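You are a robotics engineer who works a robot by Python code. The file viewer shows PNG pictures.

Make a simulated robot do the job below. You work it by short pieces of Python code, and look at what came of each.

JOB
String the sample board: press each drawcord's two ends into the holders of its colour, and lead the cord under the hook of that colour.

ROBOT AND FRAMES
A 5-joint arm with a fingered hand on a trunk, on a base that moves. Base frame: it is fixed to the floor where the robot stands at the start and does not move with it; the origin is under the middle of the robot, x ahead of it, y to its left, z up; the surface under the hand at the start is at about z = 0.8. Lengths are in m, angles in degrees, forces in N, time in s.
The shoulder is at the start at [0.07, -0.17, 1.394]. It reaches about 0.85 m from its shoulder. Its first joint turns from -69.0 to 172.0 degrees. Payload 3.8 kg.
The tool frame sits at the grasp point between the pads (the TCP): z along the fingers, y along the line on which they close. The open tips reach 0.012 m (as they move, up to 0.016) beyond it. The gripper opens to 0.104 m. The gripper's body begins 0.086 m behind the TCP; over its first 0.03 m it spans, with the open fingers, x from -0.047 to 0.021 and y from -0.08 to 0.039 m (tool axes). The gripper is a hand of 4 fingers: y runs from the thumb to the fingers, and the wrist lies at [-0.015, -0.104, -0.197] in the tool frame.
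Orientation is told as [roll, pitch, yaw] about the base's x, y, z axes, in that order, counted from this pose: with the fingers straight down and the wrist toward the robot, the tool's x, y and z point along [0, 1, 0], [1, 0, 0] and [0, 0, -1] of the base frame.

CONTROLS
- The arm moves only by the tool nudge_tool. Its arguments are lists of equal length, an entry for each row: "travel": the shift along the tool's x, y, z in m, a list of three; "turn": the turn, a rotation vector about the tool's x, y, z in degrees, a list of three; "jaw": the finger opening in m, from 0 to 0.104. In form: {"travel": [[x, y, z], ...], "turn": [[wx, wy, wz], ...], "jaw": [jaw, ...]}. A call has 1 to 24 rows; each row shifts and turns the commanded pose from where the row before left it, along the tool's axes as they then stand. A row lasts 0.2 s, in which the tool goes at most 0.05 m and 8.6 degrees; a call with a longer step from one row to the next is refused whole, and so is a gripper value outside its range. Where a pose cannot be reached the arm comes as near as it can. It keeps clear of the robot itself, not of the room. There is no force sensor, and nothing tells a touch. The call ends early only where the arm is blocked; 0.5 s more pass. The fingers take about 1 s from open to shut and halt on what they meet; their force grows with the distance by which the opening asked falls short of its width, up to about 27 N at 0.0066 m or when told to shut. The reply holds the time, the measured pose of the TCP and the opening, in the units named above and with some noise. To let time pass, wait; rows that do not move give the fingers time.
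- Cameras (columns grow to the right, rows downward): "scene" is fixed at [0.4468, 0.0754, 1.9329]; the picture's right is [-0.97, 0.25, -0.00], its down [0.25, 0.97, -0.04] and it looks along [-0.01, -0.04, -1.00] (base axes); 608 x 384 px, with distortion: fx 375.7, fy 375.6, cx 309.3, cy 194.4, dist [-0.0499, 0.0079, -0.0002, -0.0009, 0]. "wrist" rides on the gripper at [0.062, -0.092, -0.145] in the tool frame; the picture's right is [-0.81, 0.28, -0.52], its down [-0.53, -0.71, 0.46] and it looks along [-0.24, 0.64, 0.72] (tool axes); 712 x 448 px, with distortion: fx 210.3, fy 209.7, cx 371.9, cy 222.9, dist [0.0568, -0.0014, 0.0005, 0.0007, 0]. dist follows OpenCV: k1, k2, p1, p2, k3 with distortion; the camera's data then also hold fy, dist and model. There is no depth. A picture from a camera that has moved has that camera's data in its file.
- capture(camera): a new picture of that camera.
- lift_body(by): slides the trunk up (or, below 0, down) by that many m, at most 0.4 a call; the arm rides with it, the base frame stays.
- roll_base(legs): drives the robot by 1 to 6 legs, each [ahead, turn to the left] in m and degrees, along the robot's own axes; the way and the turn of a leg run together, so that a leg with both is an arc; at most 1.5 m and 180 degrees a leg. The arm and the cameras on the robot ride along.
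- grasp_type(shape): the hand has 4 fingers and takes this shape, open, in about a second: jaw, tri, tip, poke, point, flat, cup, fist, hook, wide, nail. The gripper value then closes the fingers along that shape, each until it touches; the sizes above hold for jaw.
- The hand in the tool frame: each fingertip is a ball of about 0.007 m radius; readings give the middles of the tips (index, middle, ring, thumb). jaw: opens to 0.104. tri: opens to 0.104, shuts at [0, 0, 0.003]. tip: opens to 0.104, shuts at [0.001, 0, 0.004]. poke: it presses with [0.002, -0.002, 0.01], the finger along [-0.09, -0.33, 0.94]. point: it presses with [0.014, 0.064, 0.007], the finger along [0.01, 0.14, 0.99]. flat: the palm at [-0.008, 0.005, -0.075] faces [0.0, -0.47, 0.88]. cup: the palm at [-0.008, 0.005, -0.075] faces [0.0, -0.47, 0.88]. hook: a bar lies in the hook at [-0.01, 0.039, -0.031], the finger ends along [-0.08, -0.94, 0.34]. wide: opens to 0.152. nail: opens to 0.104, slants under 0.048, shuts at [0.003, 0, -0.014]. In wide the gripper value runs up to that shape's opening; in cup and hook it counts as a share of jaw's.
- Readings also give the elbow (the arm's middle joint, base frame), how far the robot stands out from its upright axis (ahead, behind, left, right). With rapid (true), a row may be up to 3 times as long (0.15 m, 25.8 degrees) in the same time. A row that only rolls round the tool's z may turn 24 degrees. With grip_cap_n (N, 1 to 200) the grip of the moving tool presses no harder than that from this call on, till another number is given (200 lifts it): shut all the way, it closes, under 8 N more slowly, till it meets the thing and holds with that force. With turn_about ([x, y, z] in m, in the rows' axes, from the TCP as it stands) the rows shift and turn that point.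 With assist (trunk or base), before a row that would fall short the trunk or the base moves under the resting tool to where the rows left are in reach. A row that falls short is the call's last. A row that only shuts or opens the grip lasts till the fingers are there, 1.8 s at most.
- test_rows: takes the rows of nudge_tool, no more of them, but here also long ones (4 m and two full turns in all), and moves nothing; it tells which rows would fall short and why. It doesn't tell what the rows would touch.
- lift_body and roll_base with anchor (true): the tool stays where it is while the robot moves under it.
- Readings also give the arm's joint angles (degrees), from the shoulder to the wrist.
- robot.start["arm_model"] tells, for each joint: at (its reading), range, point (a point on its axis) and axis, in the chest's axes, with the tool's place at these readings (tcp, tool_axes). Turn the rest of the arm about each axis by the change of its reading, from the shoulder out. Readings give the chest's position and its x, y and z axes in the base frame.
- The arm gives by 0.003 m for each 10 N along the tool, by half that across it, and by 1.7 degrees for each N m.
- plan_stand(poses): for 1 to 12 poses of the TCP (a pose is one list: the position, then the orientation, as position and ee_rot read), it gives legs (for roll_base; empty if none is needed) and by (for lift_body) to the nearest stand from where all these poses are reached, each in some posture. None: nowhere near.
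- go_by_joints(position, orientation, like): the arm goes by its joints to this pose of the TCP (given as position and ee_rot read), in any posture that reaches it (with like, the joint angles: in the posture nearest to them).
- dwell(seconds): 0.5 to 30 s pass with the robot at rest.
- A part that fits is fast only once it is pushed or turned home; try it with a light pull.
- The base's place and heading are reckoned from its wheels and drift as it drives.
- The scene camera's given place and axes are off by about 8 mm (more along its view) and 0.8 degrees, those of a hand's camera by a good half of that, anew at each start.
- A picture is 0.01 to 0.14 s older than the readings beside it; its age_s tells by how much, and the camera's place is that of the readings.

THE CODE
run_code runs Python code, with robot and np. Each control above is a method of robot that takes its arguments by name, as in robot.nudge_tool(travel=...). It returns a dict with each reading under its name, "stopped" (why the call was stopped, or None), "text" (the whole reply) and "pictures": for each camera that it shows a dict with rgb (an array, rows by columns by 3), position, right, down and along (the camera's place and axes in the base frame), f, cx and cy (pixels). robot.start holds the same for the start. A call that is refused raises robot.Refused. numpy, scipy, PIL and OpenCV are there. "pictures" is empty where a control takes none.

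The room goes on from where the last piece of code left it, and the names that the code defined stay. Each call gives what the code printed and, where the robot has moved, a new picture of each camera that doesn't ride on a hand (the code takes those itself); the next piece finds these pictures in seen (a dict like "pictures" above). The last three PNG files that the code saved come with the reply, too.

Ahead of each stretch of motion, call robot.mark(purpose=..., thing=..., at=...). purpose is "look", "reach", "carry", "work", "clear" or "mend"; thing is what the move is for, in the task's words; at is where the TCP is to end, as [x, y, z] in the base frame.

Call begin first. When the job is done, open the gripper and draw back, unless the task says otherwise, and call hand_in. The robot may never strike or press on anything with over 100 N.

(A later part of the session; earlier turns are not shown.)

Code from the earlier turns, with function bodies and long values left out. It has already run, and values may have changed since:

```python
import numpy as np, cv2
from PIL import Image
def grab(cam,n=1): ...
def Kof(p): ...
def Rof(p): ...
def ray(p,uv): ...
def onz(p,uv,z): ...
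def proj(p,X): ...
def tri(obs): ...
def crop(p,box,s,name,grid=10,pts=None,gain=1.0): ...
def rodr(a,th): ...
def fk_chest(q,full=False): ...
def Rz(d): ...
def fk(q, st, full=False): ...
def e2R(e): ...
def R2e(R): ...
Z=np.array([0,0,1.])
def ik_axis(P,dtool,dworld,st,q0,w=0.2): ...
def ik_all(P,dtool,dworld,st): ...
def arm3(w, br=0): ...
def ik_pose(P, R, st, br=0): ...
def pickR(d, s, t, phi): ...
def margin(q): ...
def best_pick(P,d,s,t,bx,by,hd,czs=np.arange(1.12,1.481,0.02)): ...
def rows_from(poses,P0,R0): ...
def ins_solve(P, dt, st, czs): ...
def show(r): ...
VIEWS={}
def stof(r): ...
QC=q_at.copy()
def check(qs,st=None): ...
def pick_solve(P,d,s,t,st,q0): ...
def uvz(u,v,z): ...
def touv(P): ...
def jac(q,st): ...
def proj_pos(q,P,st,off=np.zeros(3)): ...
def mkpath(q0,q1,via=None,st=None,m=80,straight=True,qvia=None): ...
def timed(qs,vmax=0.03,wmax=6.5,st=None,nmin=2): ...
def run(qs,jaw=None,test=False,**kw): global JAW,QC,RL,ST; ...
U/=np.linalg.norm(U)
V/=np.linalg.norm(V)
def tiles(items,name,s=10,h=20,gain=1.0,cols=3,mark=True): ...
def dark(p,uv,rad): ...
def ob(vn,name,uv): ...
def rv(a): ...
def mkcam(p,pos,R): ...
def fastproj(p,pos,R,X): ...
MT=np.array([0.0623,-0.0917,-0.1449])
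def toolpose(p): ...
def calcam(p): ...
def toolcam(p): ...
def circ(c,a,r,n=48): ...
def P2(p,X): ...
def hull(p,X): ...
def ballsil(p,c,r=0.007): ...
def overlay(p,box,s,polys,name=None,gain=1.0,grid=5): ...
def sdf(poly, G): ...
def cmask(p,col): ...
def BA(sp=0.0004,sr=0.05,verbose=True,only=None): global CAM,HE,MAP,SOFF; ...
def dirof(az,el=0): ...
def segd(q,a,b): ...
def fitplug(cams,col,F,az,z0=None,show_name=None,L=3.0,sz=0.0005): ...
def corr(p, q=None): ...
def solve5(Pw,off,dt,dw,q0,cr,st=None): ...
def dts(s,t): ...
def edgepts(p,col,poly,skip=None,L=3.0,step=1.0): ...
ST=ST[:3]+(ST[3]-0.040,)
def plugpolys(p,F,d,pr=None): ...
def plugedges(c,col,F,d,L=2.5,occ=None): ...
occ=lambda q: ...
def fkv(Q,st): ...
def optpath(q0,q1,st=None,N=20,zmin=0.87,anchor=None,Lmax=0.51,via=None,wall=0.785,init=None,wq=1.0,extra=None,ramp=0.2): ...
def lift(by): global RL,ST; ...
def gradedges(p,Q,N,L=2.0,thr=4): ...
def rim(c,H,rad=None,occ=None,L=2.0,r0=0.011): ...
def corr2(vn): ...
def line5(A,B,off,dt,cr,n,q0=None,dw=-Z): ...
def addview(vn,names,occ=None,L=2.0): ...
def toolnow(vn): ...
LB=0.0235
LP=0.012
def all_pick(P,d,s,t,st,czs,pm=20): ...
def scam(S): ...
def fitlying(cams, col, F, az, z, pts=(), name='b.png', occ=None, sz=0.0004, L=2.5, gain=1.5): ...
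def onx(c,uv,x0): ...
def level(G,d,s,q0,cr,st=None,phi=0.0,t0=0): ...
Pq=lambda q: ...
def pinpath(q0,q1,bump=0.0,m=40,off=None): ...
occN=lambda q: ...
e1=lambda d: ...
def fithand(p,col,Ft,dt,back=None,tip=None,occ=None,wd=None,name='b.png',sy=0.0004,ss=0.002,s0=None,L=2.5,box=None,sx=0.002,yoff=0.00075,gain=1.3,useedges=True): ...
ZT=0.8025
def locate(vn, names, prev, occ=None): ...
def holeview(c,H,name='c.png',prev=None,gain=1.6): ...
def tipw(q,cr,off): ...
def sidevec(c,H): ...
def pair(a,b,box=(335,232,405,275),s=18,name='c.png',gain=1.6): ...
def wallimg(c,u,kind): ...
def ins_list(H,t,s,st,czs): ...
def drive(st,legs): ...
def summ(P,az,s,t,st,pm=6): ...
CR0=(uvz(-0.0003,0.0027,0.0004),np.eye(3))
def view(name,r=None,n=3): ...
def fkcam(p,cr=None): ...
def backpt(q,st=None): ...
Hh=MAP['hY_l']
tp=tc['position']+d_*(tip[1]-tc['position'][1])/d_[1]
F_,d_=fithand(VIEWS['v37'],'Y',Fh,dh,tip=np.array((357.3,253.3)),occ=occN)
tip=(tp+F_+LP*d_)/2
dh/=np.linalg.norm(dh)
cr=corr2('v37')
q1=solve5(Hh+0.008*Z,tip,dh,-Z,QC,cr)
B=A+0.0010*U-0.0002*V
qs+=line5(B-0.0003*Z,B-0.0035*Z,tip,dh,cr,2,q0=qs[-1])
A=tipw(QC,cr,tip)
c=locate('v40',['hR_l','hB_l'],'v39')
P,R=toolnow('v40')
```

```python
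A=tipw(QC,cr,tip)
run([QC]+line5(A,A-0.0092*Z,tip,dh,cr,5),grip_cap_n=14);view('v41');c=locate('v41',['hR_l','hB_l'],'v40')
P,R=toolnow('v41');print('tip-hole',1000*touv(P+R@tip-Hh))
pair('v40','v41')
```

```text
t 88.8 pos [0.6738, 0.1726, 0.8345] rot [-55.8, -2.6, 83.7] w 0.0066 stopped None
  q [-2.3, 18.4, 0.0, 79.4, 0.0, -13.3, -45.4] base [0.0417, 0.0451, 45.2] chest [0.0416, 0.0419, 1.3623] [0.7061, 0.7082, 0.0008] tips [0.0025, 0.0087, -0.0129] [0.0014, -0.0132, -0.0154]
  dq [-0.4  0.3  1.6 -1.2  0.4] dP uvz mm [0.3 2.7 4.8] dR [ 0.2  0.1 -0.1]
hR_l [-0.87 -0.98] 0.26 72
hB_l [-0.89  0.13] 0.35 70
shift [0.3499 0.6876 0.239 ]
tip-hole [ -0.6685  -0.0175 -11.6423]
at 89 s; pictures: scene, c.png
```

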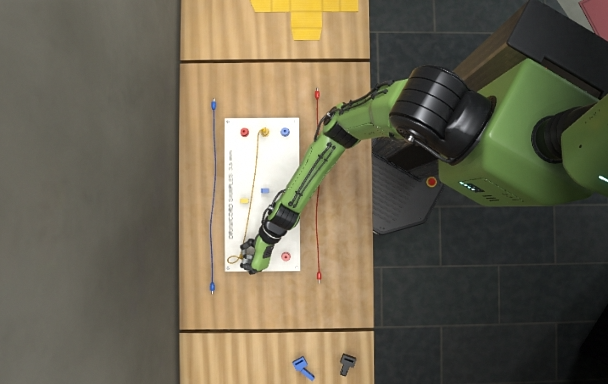

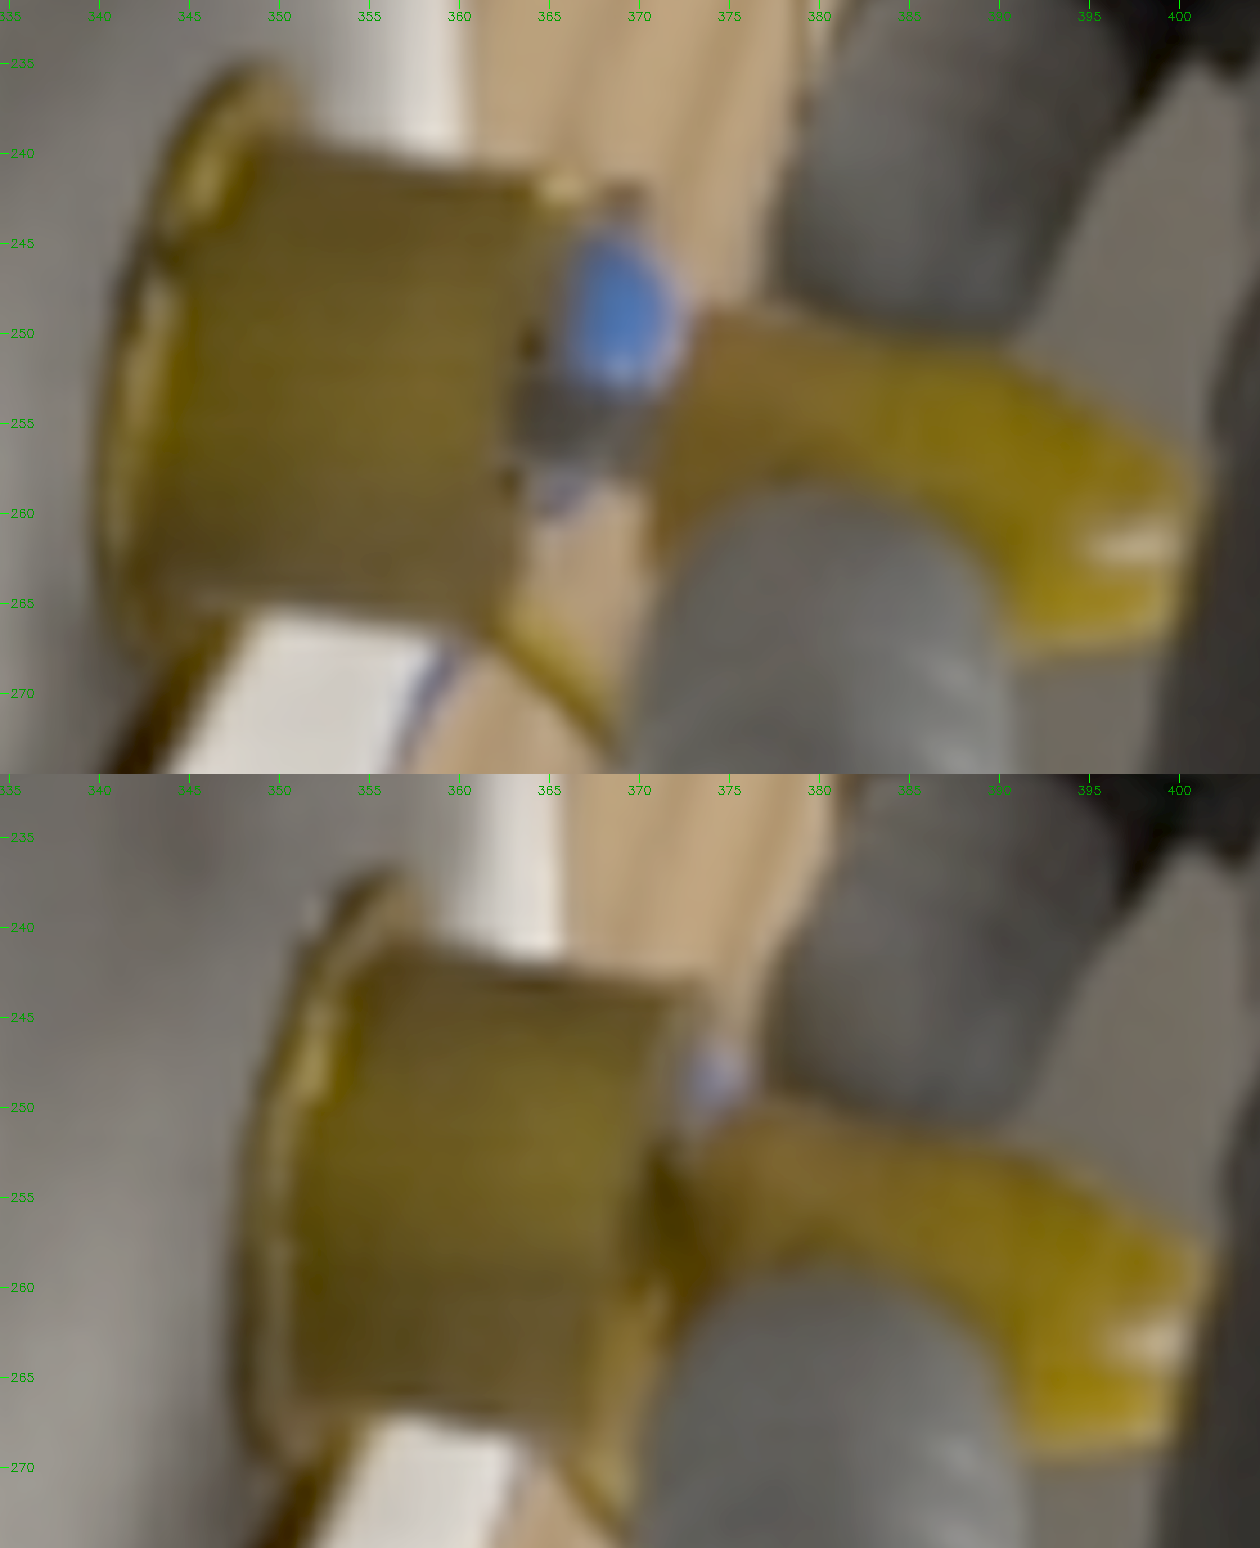

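```python
for k in ['v26','v27','v28','v29','v30','v31','v32','v41']:
    p=VIEWS[k];r=p['r'];print(k,r['clock'],r['position'],r['gripper_width'],r['fingertips'][0],r['fingertips'][3], (1000*touv(np.array(r['position'])-fk(p['q'],p['st'])[0])).round(1) if 'q' in p else None)
box=(340,228,410,280)
T=[crop(VIEWS[k],box,11,None,grid=5,gain=1.8) for k in ['v28','v29','v30','v41']]
Image.fromarray(np.vstack([np.hstack(T[:2]),np.hstack(T[2:])])).save('c.png')
Image.fromarray(cv2.resize(VIEWS['v41']['rgb'],None,fx=2,fy=2,interpolation=cv2.INTER_CUBIC)).save('a.png')
print(touv(CAM['v41']['position']))
```

```text
v26 60.0 [0.5156, -0.1733, 0.8425] 0.0084 [0.003, 0.0102, -0.0134] [0.0029, -0.0145, -0.0149] None
v27 60.7 [0.5169, -0.175, 0.8395] 0.0078 [0.0028, 0.0095, -0.0136] [0.0015, -0.0147, -0.0153] None
v28 61.9 [0.5161, -0.1744, 0.834] 0.0073 [0.004, 0.0089, -0.0146] [0.0023, -0.0125, -0.0146] None
v29 62.8 [0.5164, -0.1758, 0.8314] 0.0076 [0.0039, 0.0098, -0.0133] [0.0002, -0.014, -0.0146] None
v30 63.9 [0.5154, -0.1749, 0.8347] 0.0068 [0.0033, 0.0091, -0.0137] [0.0042, -0.0141, -0.0147] None
v31 65.9 [0.4888, -0.1827, 0.8492] 0.0262 [0.0022, 0.0204, -0.0131] [0.0033, -0.0204, -0.0148] [0.1 1.7 0.6]
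v32 71.1 [0.8254, 0.2133, 0.9586] 0.0244 [0.0021, 0.0189, -0.0141] [0.0028, -0.0187, -0.0149] [ 0.1  2.9 -0.5]
v41 88.8 [0.6738, 0.1726, 0.8345] 0.0066 [0.0025, 0.0087, -0.0129] [0.0014, -0.0132, -0.0154] [0.3 2.7 4.8]
[0.4645 0.2211 0.8572]
at 89 s; pictures: c.png, a.png
```

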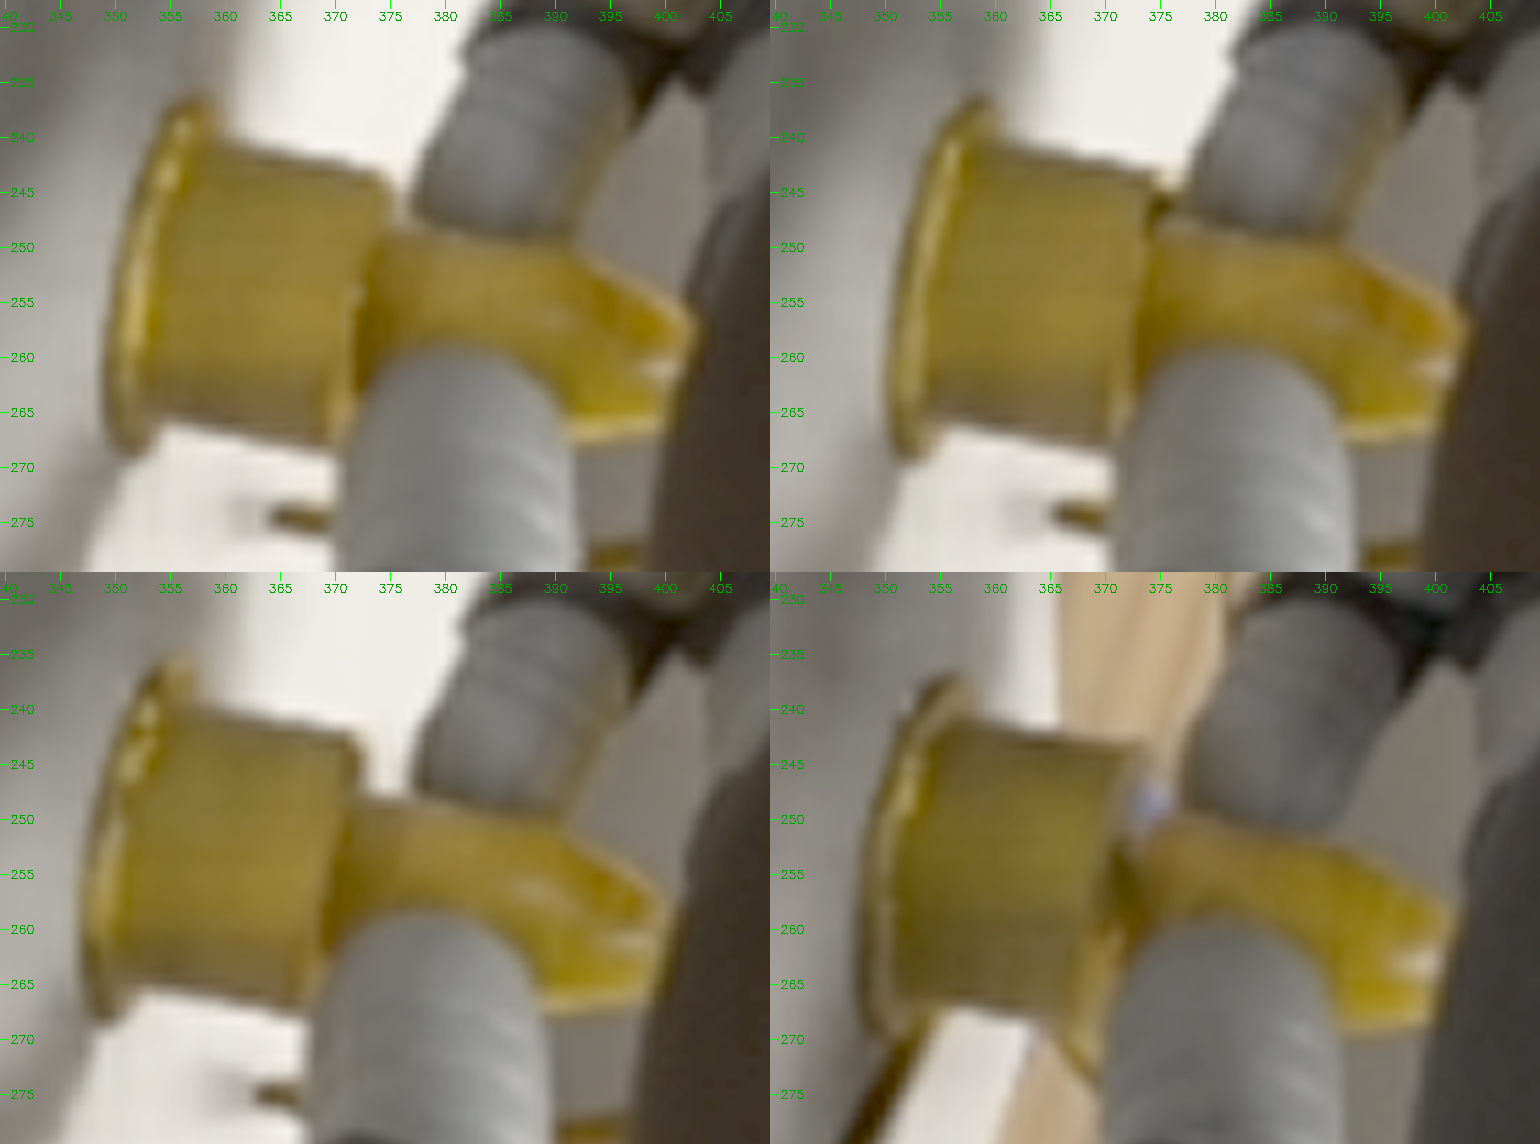

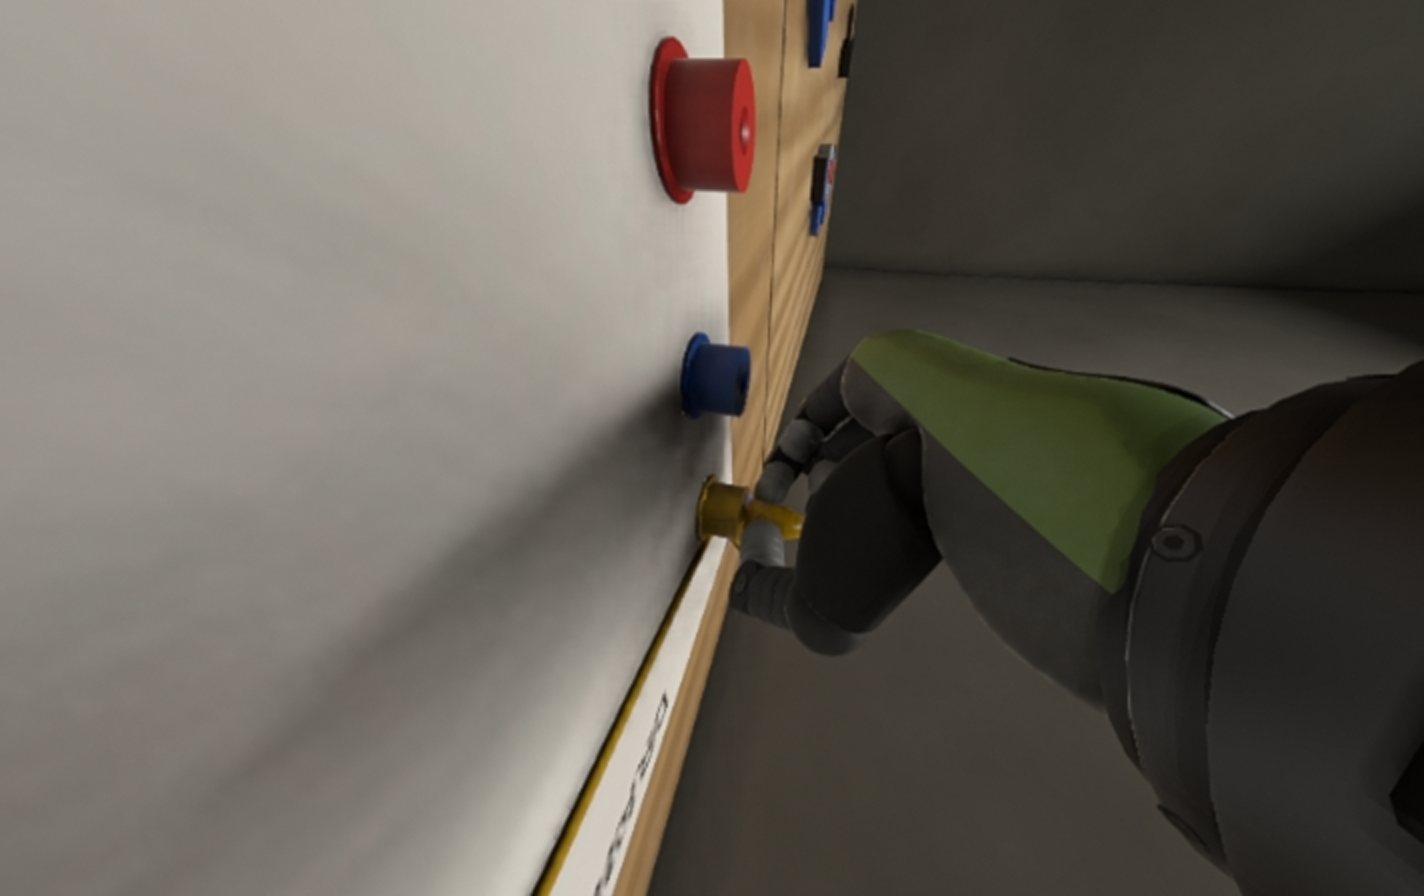

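```python
A=tipw(QC,cr,tip)
run(line5(A,A-0.003*Z,tip,dh,cr,2));view('v42')
T=[crop(VIEWS[k],box,11,None,grid=5,gain=1.8) for k in ['v28','v29','v41','v42']]
Image.fromarray(np.vstack([np.hstack(T[:2]),np.hstack(T[2:])])).save('c.png')
```

```text
t 89.2 pos [0.6727, 0.1735, 0.8323] rot [-56.0, -2.6, 83.8] w 0.0066 stopped None
  q [-2.2, 18.3, 0.0, 78.9, 0.0, -12.9, -45.5] base [0.0417, 0.0451, 45.2] chest [0.0412, 0.0415, 1.3624] [0.7061, 0.7081, 0.0012] tips [0.0025, 0.0087, -0.0129] [0.0014, -0.0132, -0.0154]
  dq [-0.5  0.3  1.9 -1.4  0.4] dP uvz mm [-1.   3.3  5.6] dR [ 0.2 -0.1  0. ]
at 89 s; pictures: scene, c.png
```

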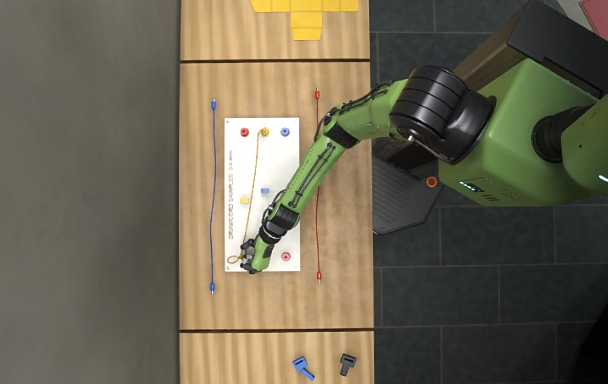

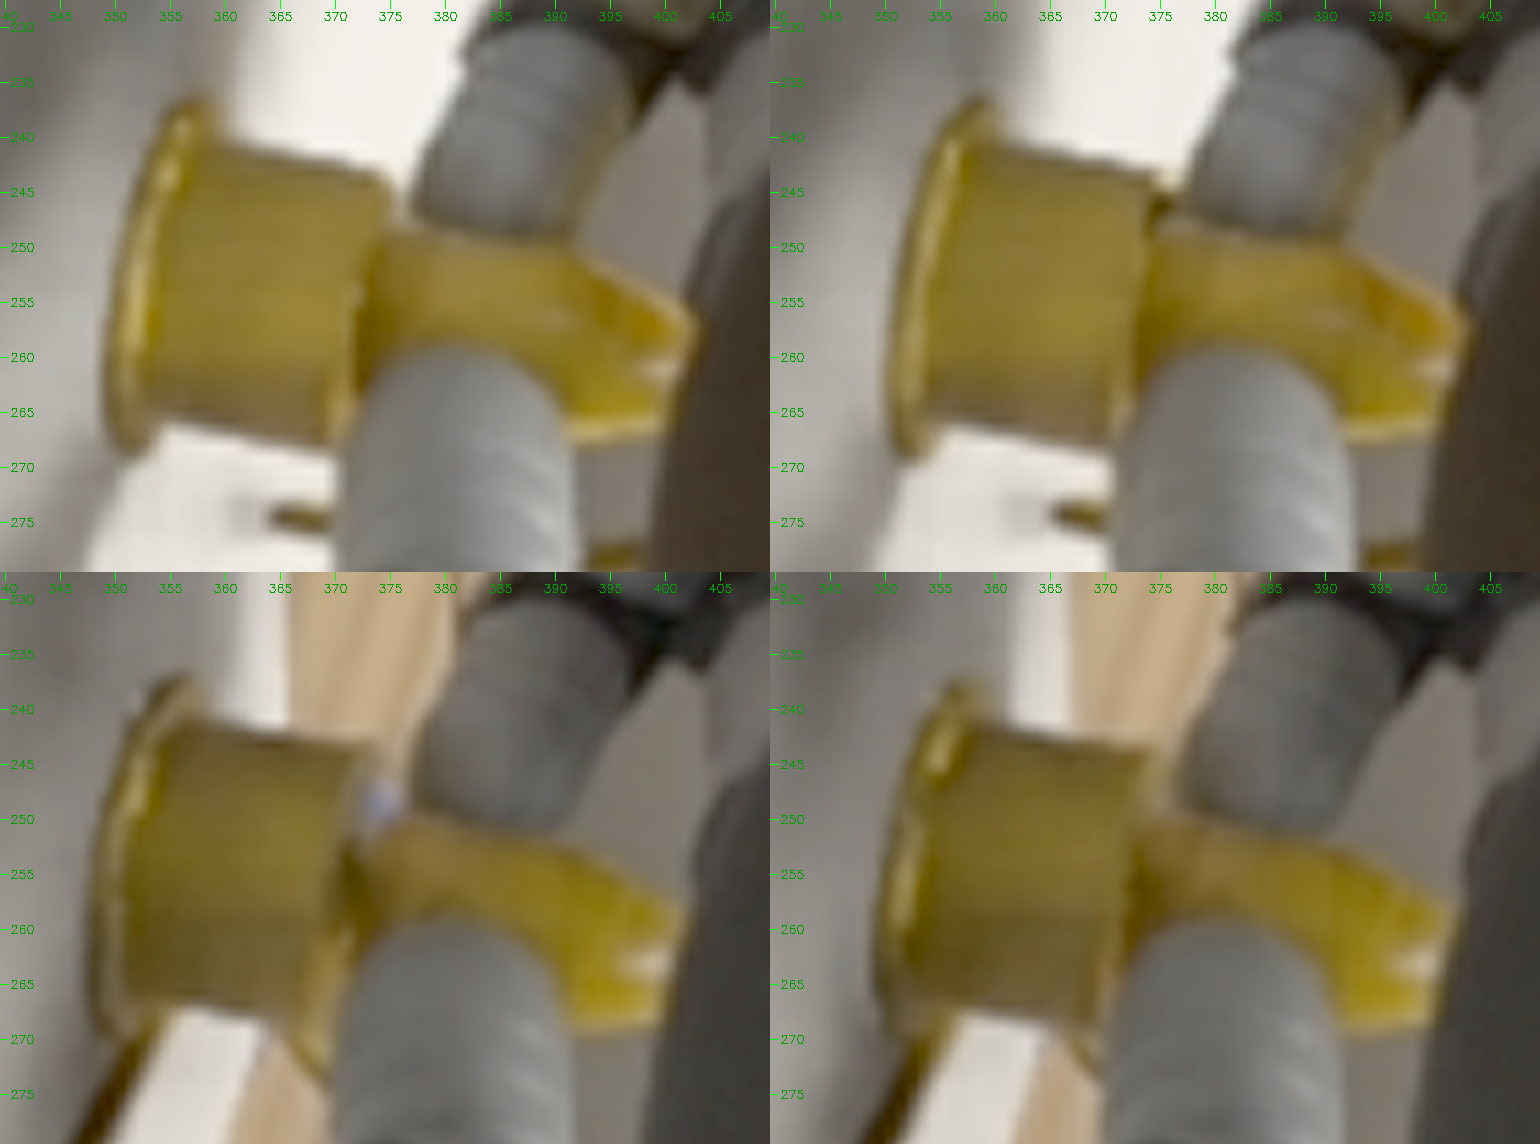

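```python
A=tipw(QC,cr,tip)
run(line5(A,A-0.0015*Z,tip,dh,cr,1));view('v43')
A=tipw(QC,cr,tip)
robot.mark(purpose='work',thing='light pull on yellow left end',at=(fk(QC,ST)[0]+0.008*Z).tolist())
run(line5(A,A+0.008*Z,tip,dh,cr,3));view('v44')
T=[crop(VIEWS[k],box,11,None,grid=5,gain=1.8) for k in ['v42','v43','v44','v30']]
Image.fromarray(np.vstack([np.hstack(T[:2]),np.hstack(T[2:])])).save('c.png')
```

```text
t 89.6 pos [0.6725, 0.1736, 0.8321] rot [-56.1, -2.7, 83.9] w 0.0067 stopped None
  q [-2.0, 18.2, 0.0, 78.6, 0.0, -12.6, -45.7] base [0.0417, 0.0451, 45.2] chest [0.0391, 0.0402, 1.3622] [0.7062, 0.708, 0.002] tips [0.0025, 0.0087, -0.0129] [0.0014, -0.0132, -0.0154]
  dq [-0.4  0.3  2.  -1.4  0.3] dP uvz mm [-1.2  3.3  6.9] dR [ 0.2 -0.2  0.1]
t 90.7 pos [0.6723, 0.1735, 0.8325] rot [-55.7, -2.5, 83.7] w 0.0065 stopped None
  q [-2.4, 18.3, 0.0, 79.6, 0.0, -13.7, -45.4] base [0.0417, 0.0451, 45.2] chest [0.0411, 0.0419, 1.3621] [0.7059, 0.7083, 0.0001] tips [0.0041, 0.009, -0.0124] [0.0014, -0.0132, -0.0154]
  dq [-0.3 -0.   0.9 -0.8  0.1] dP uvz mm [-1.4  3.2 -0.7] dR [ 0.1  0.2 -0. ]
at 91 s; pictures: scene, c.png
```

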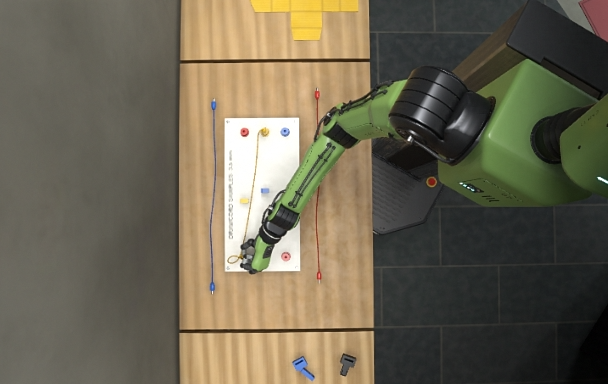

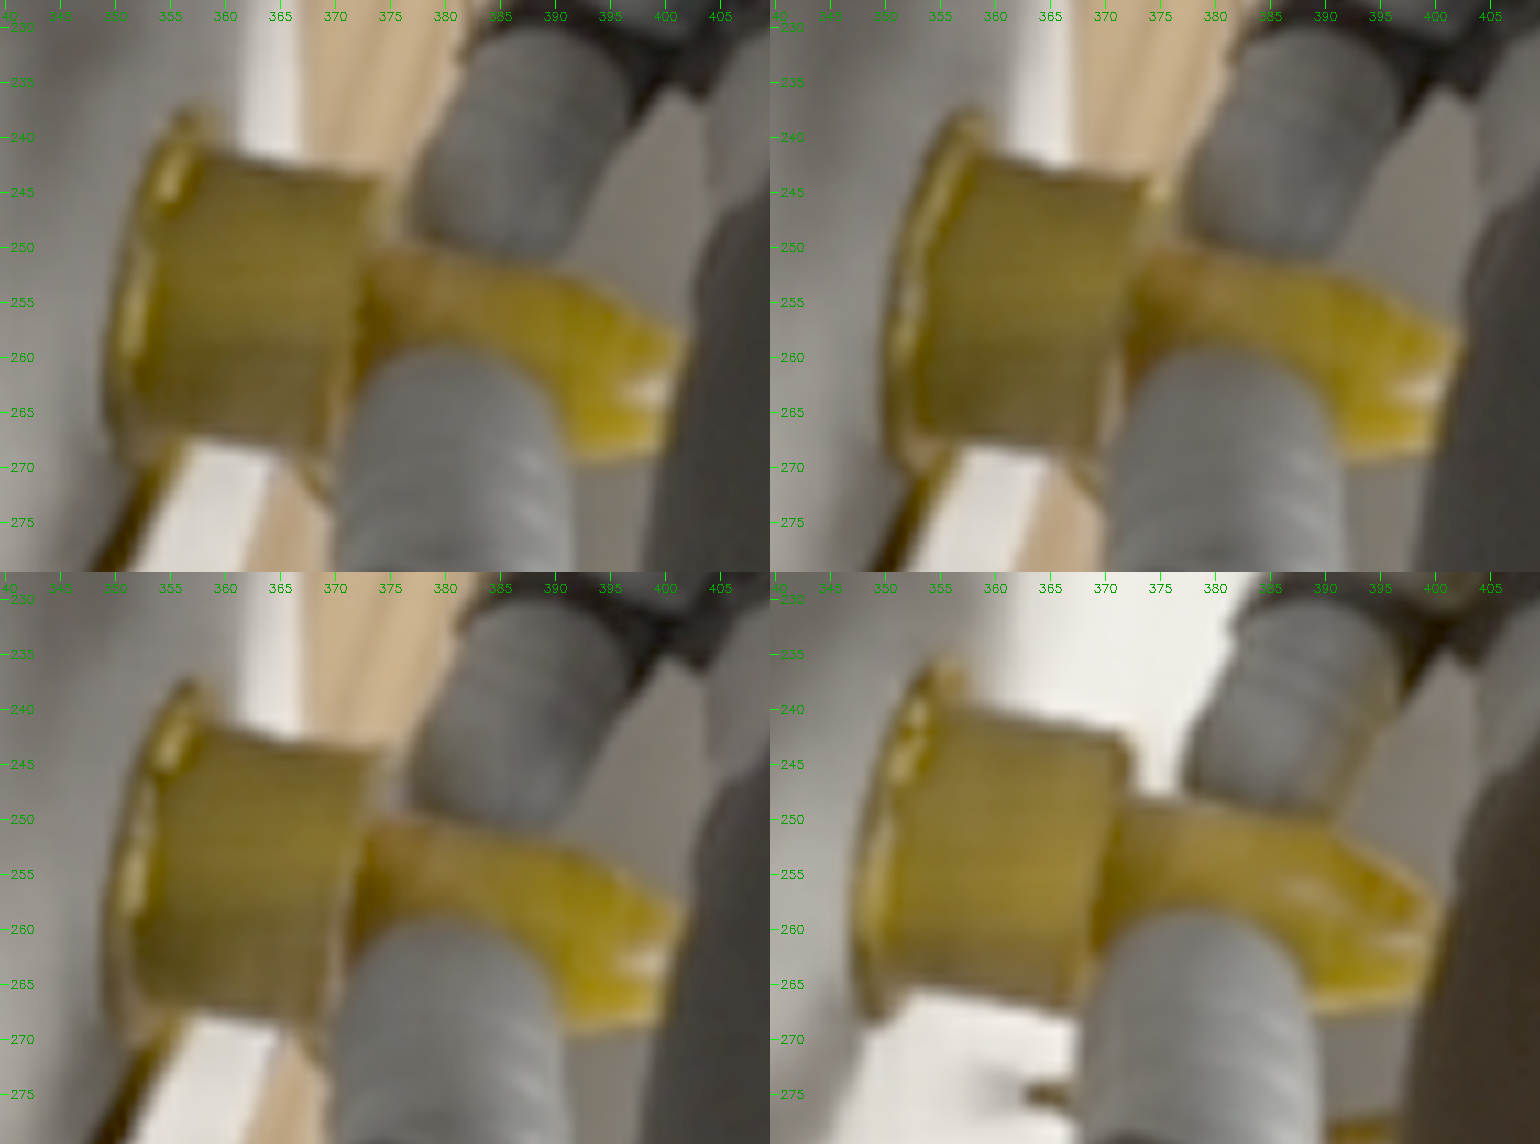

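```python
p0,R0_=fk(QC,ST);zh=R0_[:,2].copy();zh[2]=0;zh/=np.linalg.norm(zh);print(touv(zh))
A=tipw(QC,cr,tip);B=A-0.028*zh+0.016*Z
qs=line5(A,B,tip,dh,cr,3)
q2=solve5(B-0.01*zh+0.05*Z,tip,dh,-Z,qs[-1],cr)
qs2=[qs[-1]+(q2-qs[-1])*f for f in (0.35,0.75,1)]
print(check(qs+qs2).round(3))
robot.mark(purpose='clear',thing='yellow drawcord, left end',at=fk(q2,ST)[0].tolist())
run([QC]+qs+qs2,jaw=[0.026]*7,grip_cap_n=8)
view('v45');S45=grab('scene',4)
Image.fromarray(cv2.resize(VIEWS['v45']['rgb'],None,fx=2,fy=2,interpolation=cv2.INTER_CUBIC)).save('a.png')
crop(S45,(190,80,340,310),6,'b.png');
```

```text
[0.9849 0.1729 0.    ]
[[0.599 0.332 0.839 0.593 0.823 0.307 1.041 0.463 0.957]
 [0.59  0.331 0.844 0.584 0.828 0.302 1.041 0.455 0.962]
 [0.581 0.329 0.849 0.575 0.834 0.297 1.041 0.447 0.968]
 [0.578 0.329 0.867 0.572 0.851 0.298 1.042 0.445 0.985]
 [0.574 0.328 0.887 0.568 0.871 0.3   1.044 0.441 1.005]
 [0.571 0.328 0.899 0.565 0.884 0.3   1.046 0.438 1.018]]
t 93.4 pos [0.6357, 0.1758, 0.8988] rot [-55.6, -2.3, 85.4] w 0.0257 stopped None
  q [-9.4, 20.3, 0.0, 100.6, 0.0, -27.5, -43.6] base [0.0417, 0.0451, 45.2] chest [0.0416, 0.0417, 1.3622] [0.7061, 0.7081, 0.0] tips [0.0014, 0.0193, -0.013] [0.0011, -0.0206, -0.0153]
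  dq [-0.   0.1  0.7 -0.9  0.2] dP uvz mm [ 0.2  2.4 -0.4] dR [-0.1  0.3 -0.2]
at 93 s; pictures: scene, a.png, b.png
```

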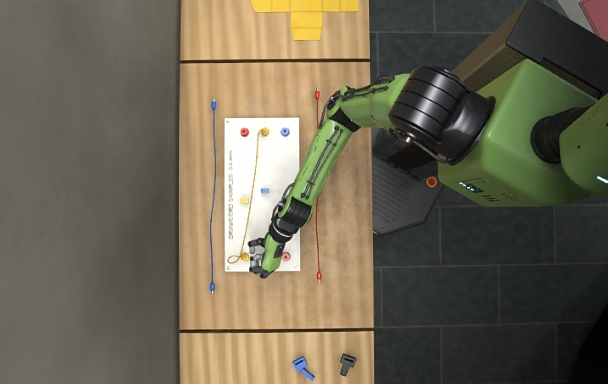

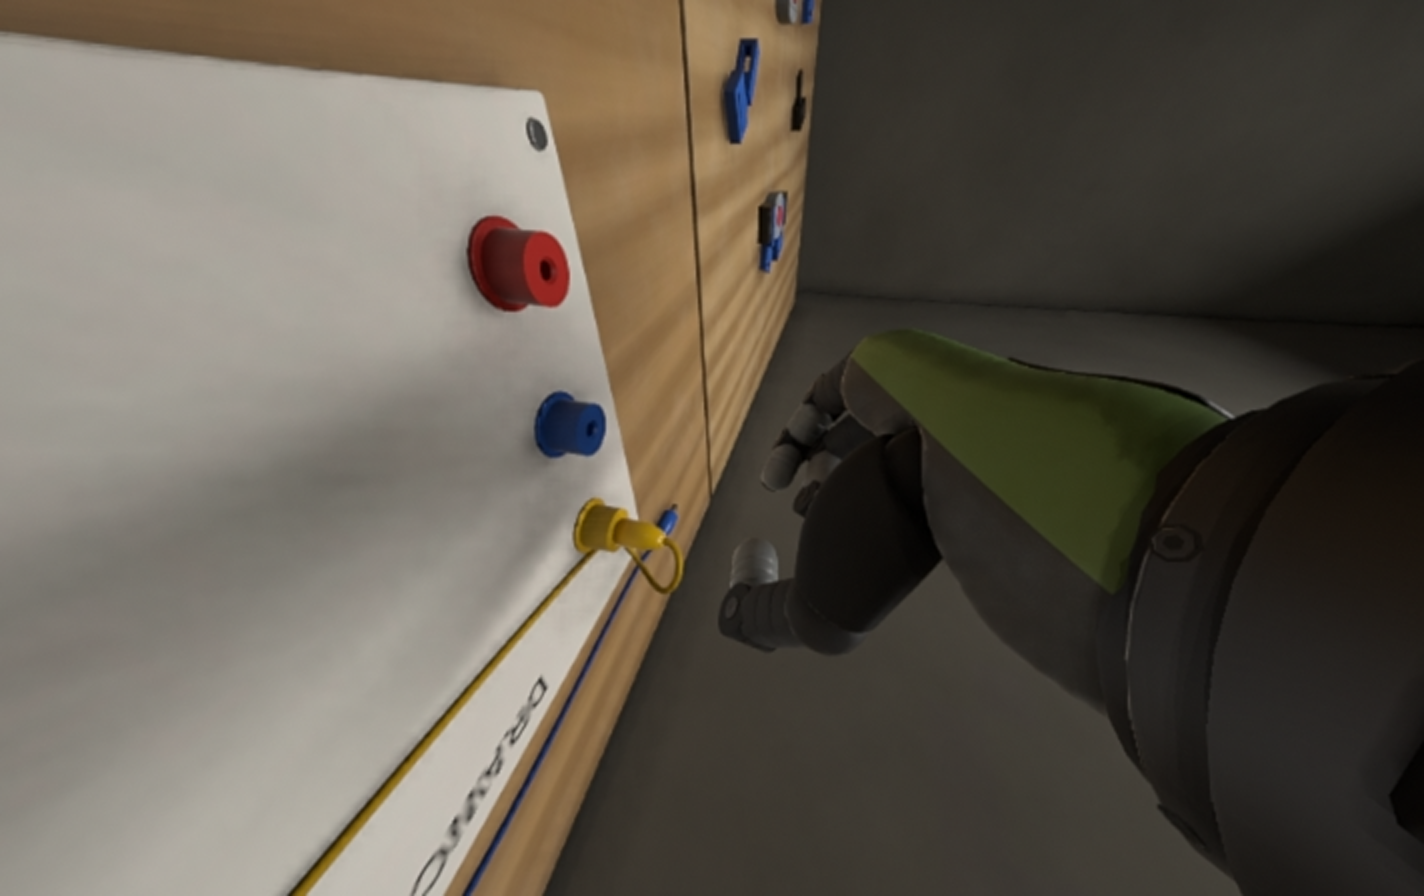

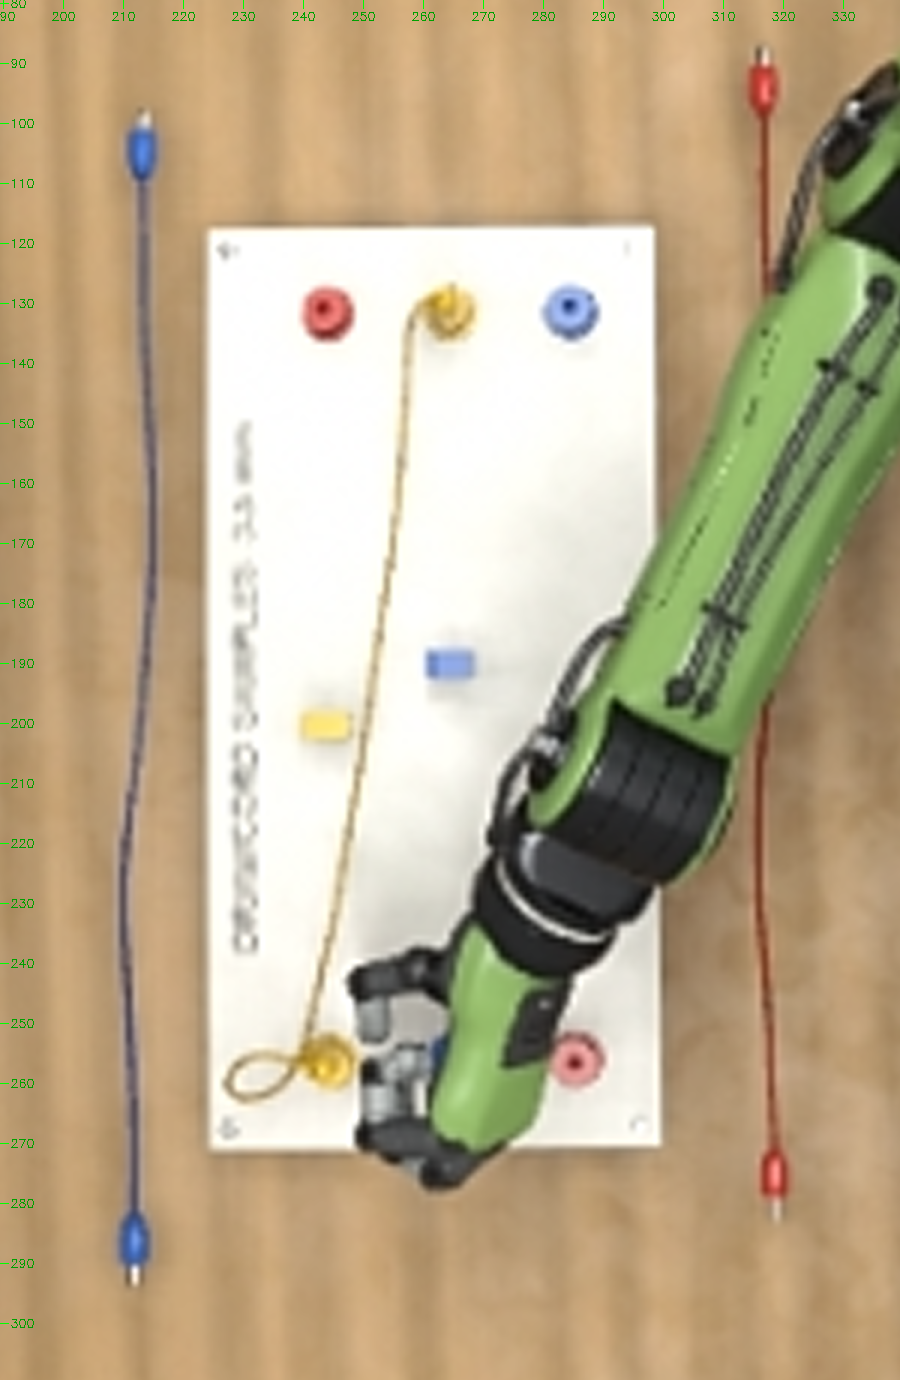

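```python
HK={'Y':uvz(0.596,0.164,0.825),'B':uvz(0.533,0.132,0.825),'R':uvz(0.471,0.195,0.825)}
L_=[]
for k,p in VIEWS.items():
    if k=='s':continue
    c=CAM.get(k) or calcam(p)
    for h,X in HK.items():
        dv=X-c['position'];z=dv@c['along']
        if z>0.02:
            uv=P2(c,X)
            if 20<uv[0]<690 and 20<uv[1]<430 and not (uv[0]>360 and uv[1]>160): L_.append((np.linalg.norm(dv),k,h,uv,touv(dv)))
L_.sort(key=lambda x:x[0])
for l in L_[:24]:print(round(l[0],3),l[1],l[2],l[3].round(0),l[4].round(2))
tiles([(VIEWS[l[1]],l[3]) for l in L_[:12]],'c.png',s=6,h=32,gain=1.4,cols=4,mark=False)
```

```text
0.162 v20 R [277. 150.] [ 0.07  0.05 -0.13]
0.191 v16 R [280. 180.] [ 0.08  0.07 -0.16]
0.218 v18 R [378. 140.] [ 0.1   0.17 -0.1 ]
0.218 v19 R [378. 140.] [ 0.1   0.17 -0.1 ]
0.218 v22 R [280. 217.] [ 0.06  0.16 -0.14]
0.225 v21 R [283. 214.] [ 0.06  0.16 -0.15]
0.241 v20 Y [400. 138.] [ 0.2   0.02 -0.13]
0.247 v23 R [294. 239.] [ 0.06  0.16 -0.18]
0.263 v13 R [287. 210.] [ 0.05  0.2  -0.16]
0.27 v12 B [331. 177.] [ 0.1   0.19 -0.16]
0.273 v2 B [187. 257.] [ 0.08  0.02 -0.26]
0.302 v12 R [262. 189.] [ 0.04  0.25 -0.16]
0.302 v2 Y [243. 213.] [ 0.15  0.05 -0.26]
0.321 v12 Y [348. 143.] [ 0.17  0.22 -0.16]
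0.343 v11 B [293. 243.] [ 0.06  0.3  -0.15]
0.344 v10 B [294. 244.] [ 0.06  0.31 -0.15]
0.346 v9 B [296. 245.] [ 0.06  0.3  -0.15]
0.355 v8 B [308. 235.] [ 0.04  0.3  -0.19]
0.357 v1 R [288. 329.] [ 0.08  0.02 -0.35]
0.378 v1 B [333. 370.] [ 0.14 -0.05 -0.35]
0.387 v11 Y [313. 214.] [ 0.12  0.34 -0.15]
0.387 v29 R [402. 153.] [ 0.03  0.39 -0.03]
0.388 v10 Y [313. 215.] [ 0.12  0.34 -0.15]
0.389 v9 Y [315. 216.] [ 0.12  0.34 -0.15]
at 93 s; pictures: c.png
```

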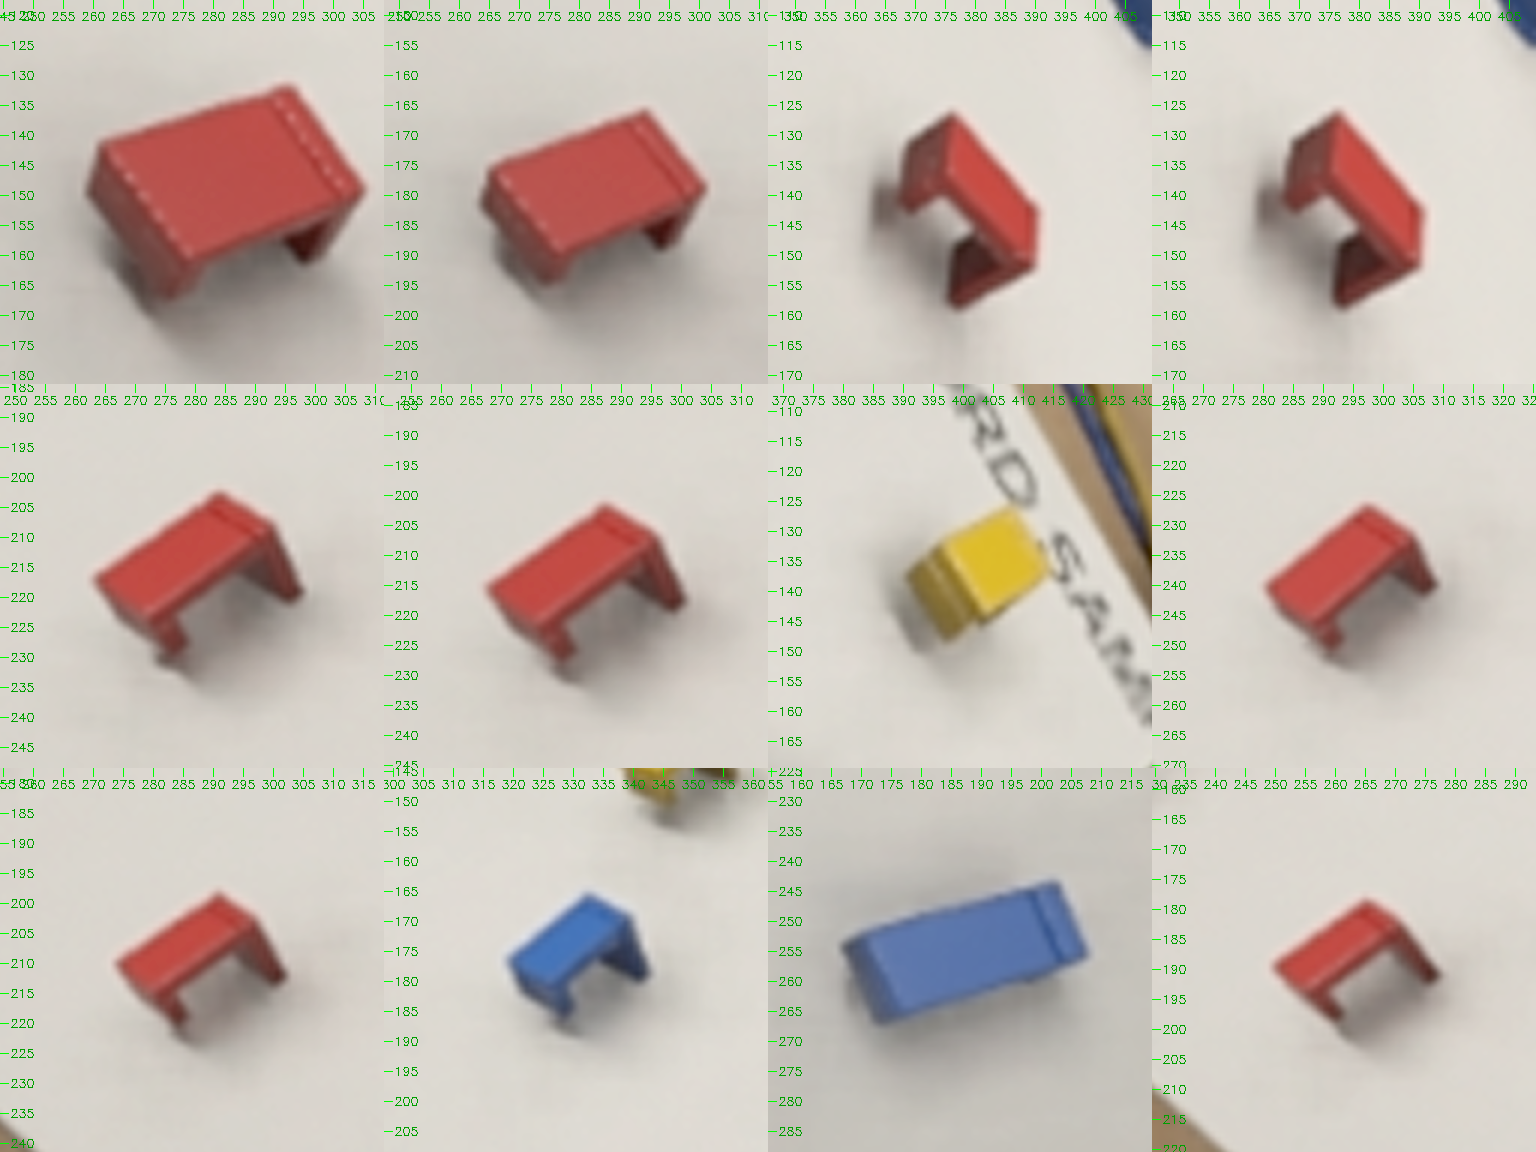

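```python
sc45=scam(S45)
print(touv(MAP['Bl_back']),touv(MAP['Bl_tip']),touv(MAP['Br_back']),touv(MAP['Br_tip']))
print([touv(onz(sc45,uv,0.809)).round(4) for uv in [(211.8,281.3),(211.9,293.5),(213.2,109.5),(213.2,97.5),(316.6,99.3),(316.6,87.3),(318.4,270.8),(318.8,283)]])
dB=MAP['Bl_tip']-MAP['Bl_back'];dB[2]=0;dB/=np.linalg.norm(dB);azb=np.arctan2(dB@V,dB@U);Fb=MAP['Bl_back']+LB*dB;Fb[2]=ZT+0.0065;print(np.degrees(azb),touv(Fb))
G=Fb-0.0095*dB;G[2]=ZT+0.008
for cz in (1.26,1.28,1.29,1.30,1.31,1.32,1.33,1.34):
    st=ST[:3]+(cz,);q,t=level(G,dB,1,np.array([28,19,50,-34,68.]),CR0,st,t0=30);print(cz,q.round(1),round(t,1),check([q],st).round(3))
for k in ['v32','v33','v34','v35','v36']:print(k,VIEWS[k]['q'].round(1),VIEWS[k]['st'],touv(VIEWS[k]['P']))
```

```text
[0.6975 0.4092 0.8097] [0.698  0.4465 0.8085] [ 0.692  -0.1199  0.8094] [ 0.6923 -0.1554  0.8083]
[array([0.6979, 0.4088, 0.809 ]), array([0.6979, 0.446 , 0.809 ]), array([ 0.6922, -0.1189,  0.809 ]), array([ 0.6923, -0.1565,  0.809 ]), array([ 0.3724, -0.1477,  0.809 ]), array([ 0.3719, -0.1854,  0.809 ]), array([0.3726, 0.38  , 0.809 ]), array([0.3718, 0.4172, 0.809 ])]
89.24205850655008 [0.6979 0.4327 0.809 ]
1.26 [ 28.   20.7  60.5 -48.6  66.4] 26.9 [[0.699 0.425 0.796 0.754 0.803 0.403 0.993 0.593 0.966]]
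1.28 [ 28.   20.2  55.9 -42.9  67.3] 28.4 [[0.699 0.425 0.796 0.754 0.803 0.401 1.012 0.593 0.963]]
1.29 [ 28.1  19.9  53.3 -39.9  67.6] 29.2 [[0.699 0.425 0.797 0.754 0.803 0.4   1.023 0.593 0.961]]
1.3 [ 28.5  19.6  50.4 -36.7  67.9] 30.0 [[0.699 0.426 0.797 0.754 0.803 0.399 1.033 0.593 0.96 ]]
1.31 [ 29.   19.3  47.2 -33.4  68.2] 30.8 [[0.699 0.426 0.797 0.754 0.803 0.399 1.044 0.593 0.958]]
1.32 [ 29.7  19.   43.5 -29.9  68.3] 31.6 [[0.699 0.426 0.797 0.754 0.803 0.4   1.056 0.593 0.957]]
1.33 [ 30.8  18.7  39.3 -26.   68.4] 32.4 [[0.699 0.426 0.797 0.754 0.803 0.401 1.069 0.593 0.955]]
1.34 [ 32.3  18.4  34.1 -21.7  68.3] 33.1 [[0.699 0.426 0.797 0.754 0.803 0.403 1.084 0.593 0.954]]
v32 [ 33.2  22.7  45.7 -37.9  72. ] (0.0406, 0.0391, np.float64(45.08507462953572), 1.4369) [0.7452 0.4141 0.9586]
v33 [ 33.2  22.7  45.7 -37.9  72. ] (0.0406, 0.0391, np.float64(45.08507462953572), 1.305) [0.7455 0.4141 0.8268]
v34 [ 35.3  22.9  41.4 -35.   70.5] (0.0406, 0.0391, np.float64(45.08507462953572), 1.275) [0.7546 0.414  0.7964]
v35 [ 35.3  22.9  41.4 -35.   70.5] (0.0406, 0.0391, np.float64(45.08507462953572), 1.275) [0.7546 0.4143 0.7959]
v36 [  3.   20.1  91.2 -21.6 -10.1] (0.0406, 0.0391, np.float64(45.08507462953572), 1.365) [0.6116 0.4047 0.9435]
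at 93 s; pictures: none, as the robot has not moved
```

```python
stp=ST[:3]+(1.31,)
qg,t=level(G,dB,1,np.array([28,19,50,-34,68.]),CR0,stp,t0=30)
PATH=optpath(QC,qg,zmin=0.895,ramp=0.2)
qs=timed(PATH,vmax=0.035,wmax=8)
np.set_printoptions(linewidth=160,suppress=True)
print(np.c_[qs.round(0),check(qs).round(3)])
print(run(qs,jaw=0.024,test=True))
```

```text
[[ -8.     20.     99.    -27.    -40.      0.576   0.332   0.9     0.57    0.886   0.305   1.046   0.444   1.02 ]
 [ -6.     21.     97.    -27.    -33.      0.586   0.34    0.903   0.584   0.889   0.313   1.046   0.454   1.023]
 [ -3.     21.     95.    -28.    -25.      0.597   0.349   0.905   0.601   0.893   0.322   1.047   0.467   1.028]
 [ -1.     22.     93.    -28.    -18.      0.608   0.358   0.907   0.617   0.897   0.331   1.049   0.479   1.031]
 [  2.     22.     91.    -29.    -10.      0.618   0.366   0.908   0.633   0.898   0.339   1.051   0.491   1.034]
 [  4.     22.     88.    -30.     -2.      0.629   0.375   0.909   0.648   0.899   0.346   1.053   0.502   1.037]
 [  6.     22.     85.    -30.      5.      0.638   0.382   0.909   0.662   0.899   0.353   1.056   0.514   1.039]
 [  9.     22.     82.    -31.     12.      0.648   0.389   0.908   0.675   0.9     0.36    1.059   0.525   1.04 ]
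 [ 11.     22.     79.    -31.     20.      0.657   0.396   0.906   0.69    0.9     0.366   1.062   0.535   1.041]
 [ 14.     22.     76.    -32.     27.      0.665   0.403   0.904   0.704   0.9     0.372   1.066   0.545   1.041]
 [ 16.     22.     73.    -32.     34.      0.673   0.408   0.9     0.715   0.899   0.377   1.069   0.554   1.04 ]
 [ 18.     21.     69.    -33.     40.      0.68    0.413   0.895   0.725   0.898   0.381   1.074   0.563   1.037]
 [ 21.     21.     64.    -33.     47.      0.686   0.418   0.887   0.732   0.893   0.386   1.078   0.571   1.033]
 [ 23.     20.     60.    -33.     54.      0.691   0.421   0.877   0.736   0.883   0.39    1.084   0.579   1.028]
 [ 25.     20.     54.    -33.     60.      0.695   0.424   0.866   0.745   0.872   0.394   1.09    0.585   1.022]
 [ 28.     20.     50.    -33.     65.      0.698   0.425   0.857   0.751   0.863   0.397   1.096   0.591   1.016]
 [ 29.     19.     47.    -33.     68.      0.699   0.426   0.852   0.754   0.858   0.399   1.099   0.593   1.013]]
every row is in reach
at 93 s; pictures: scene
```

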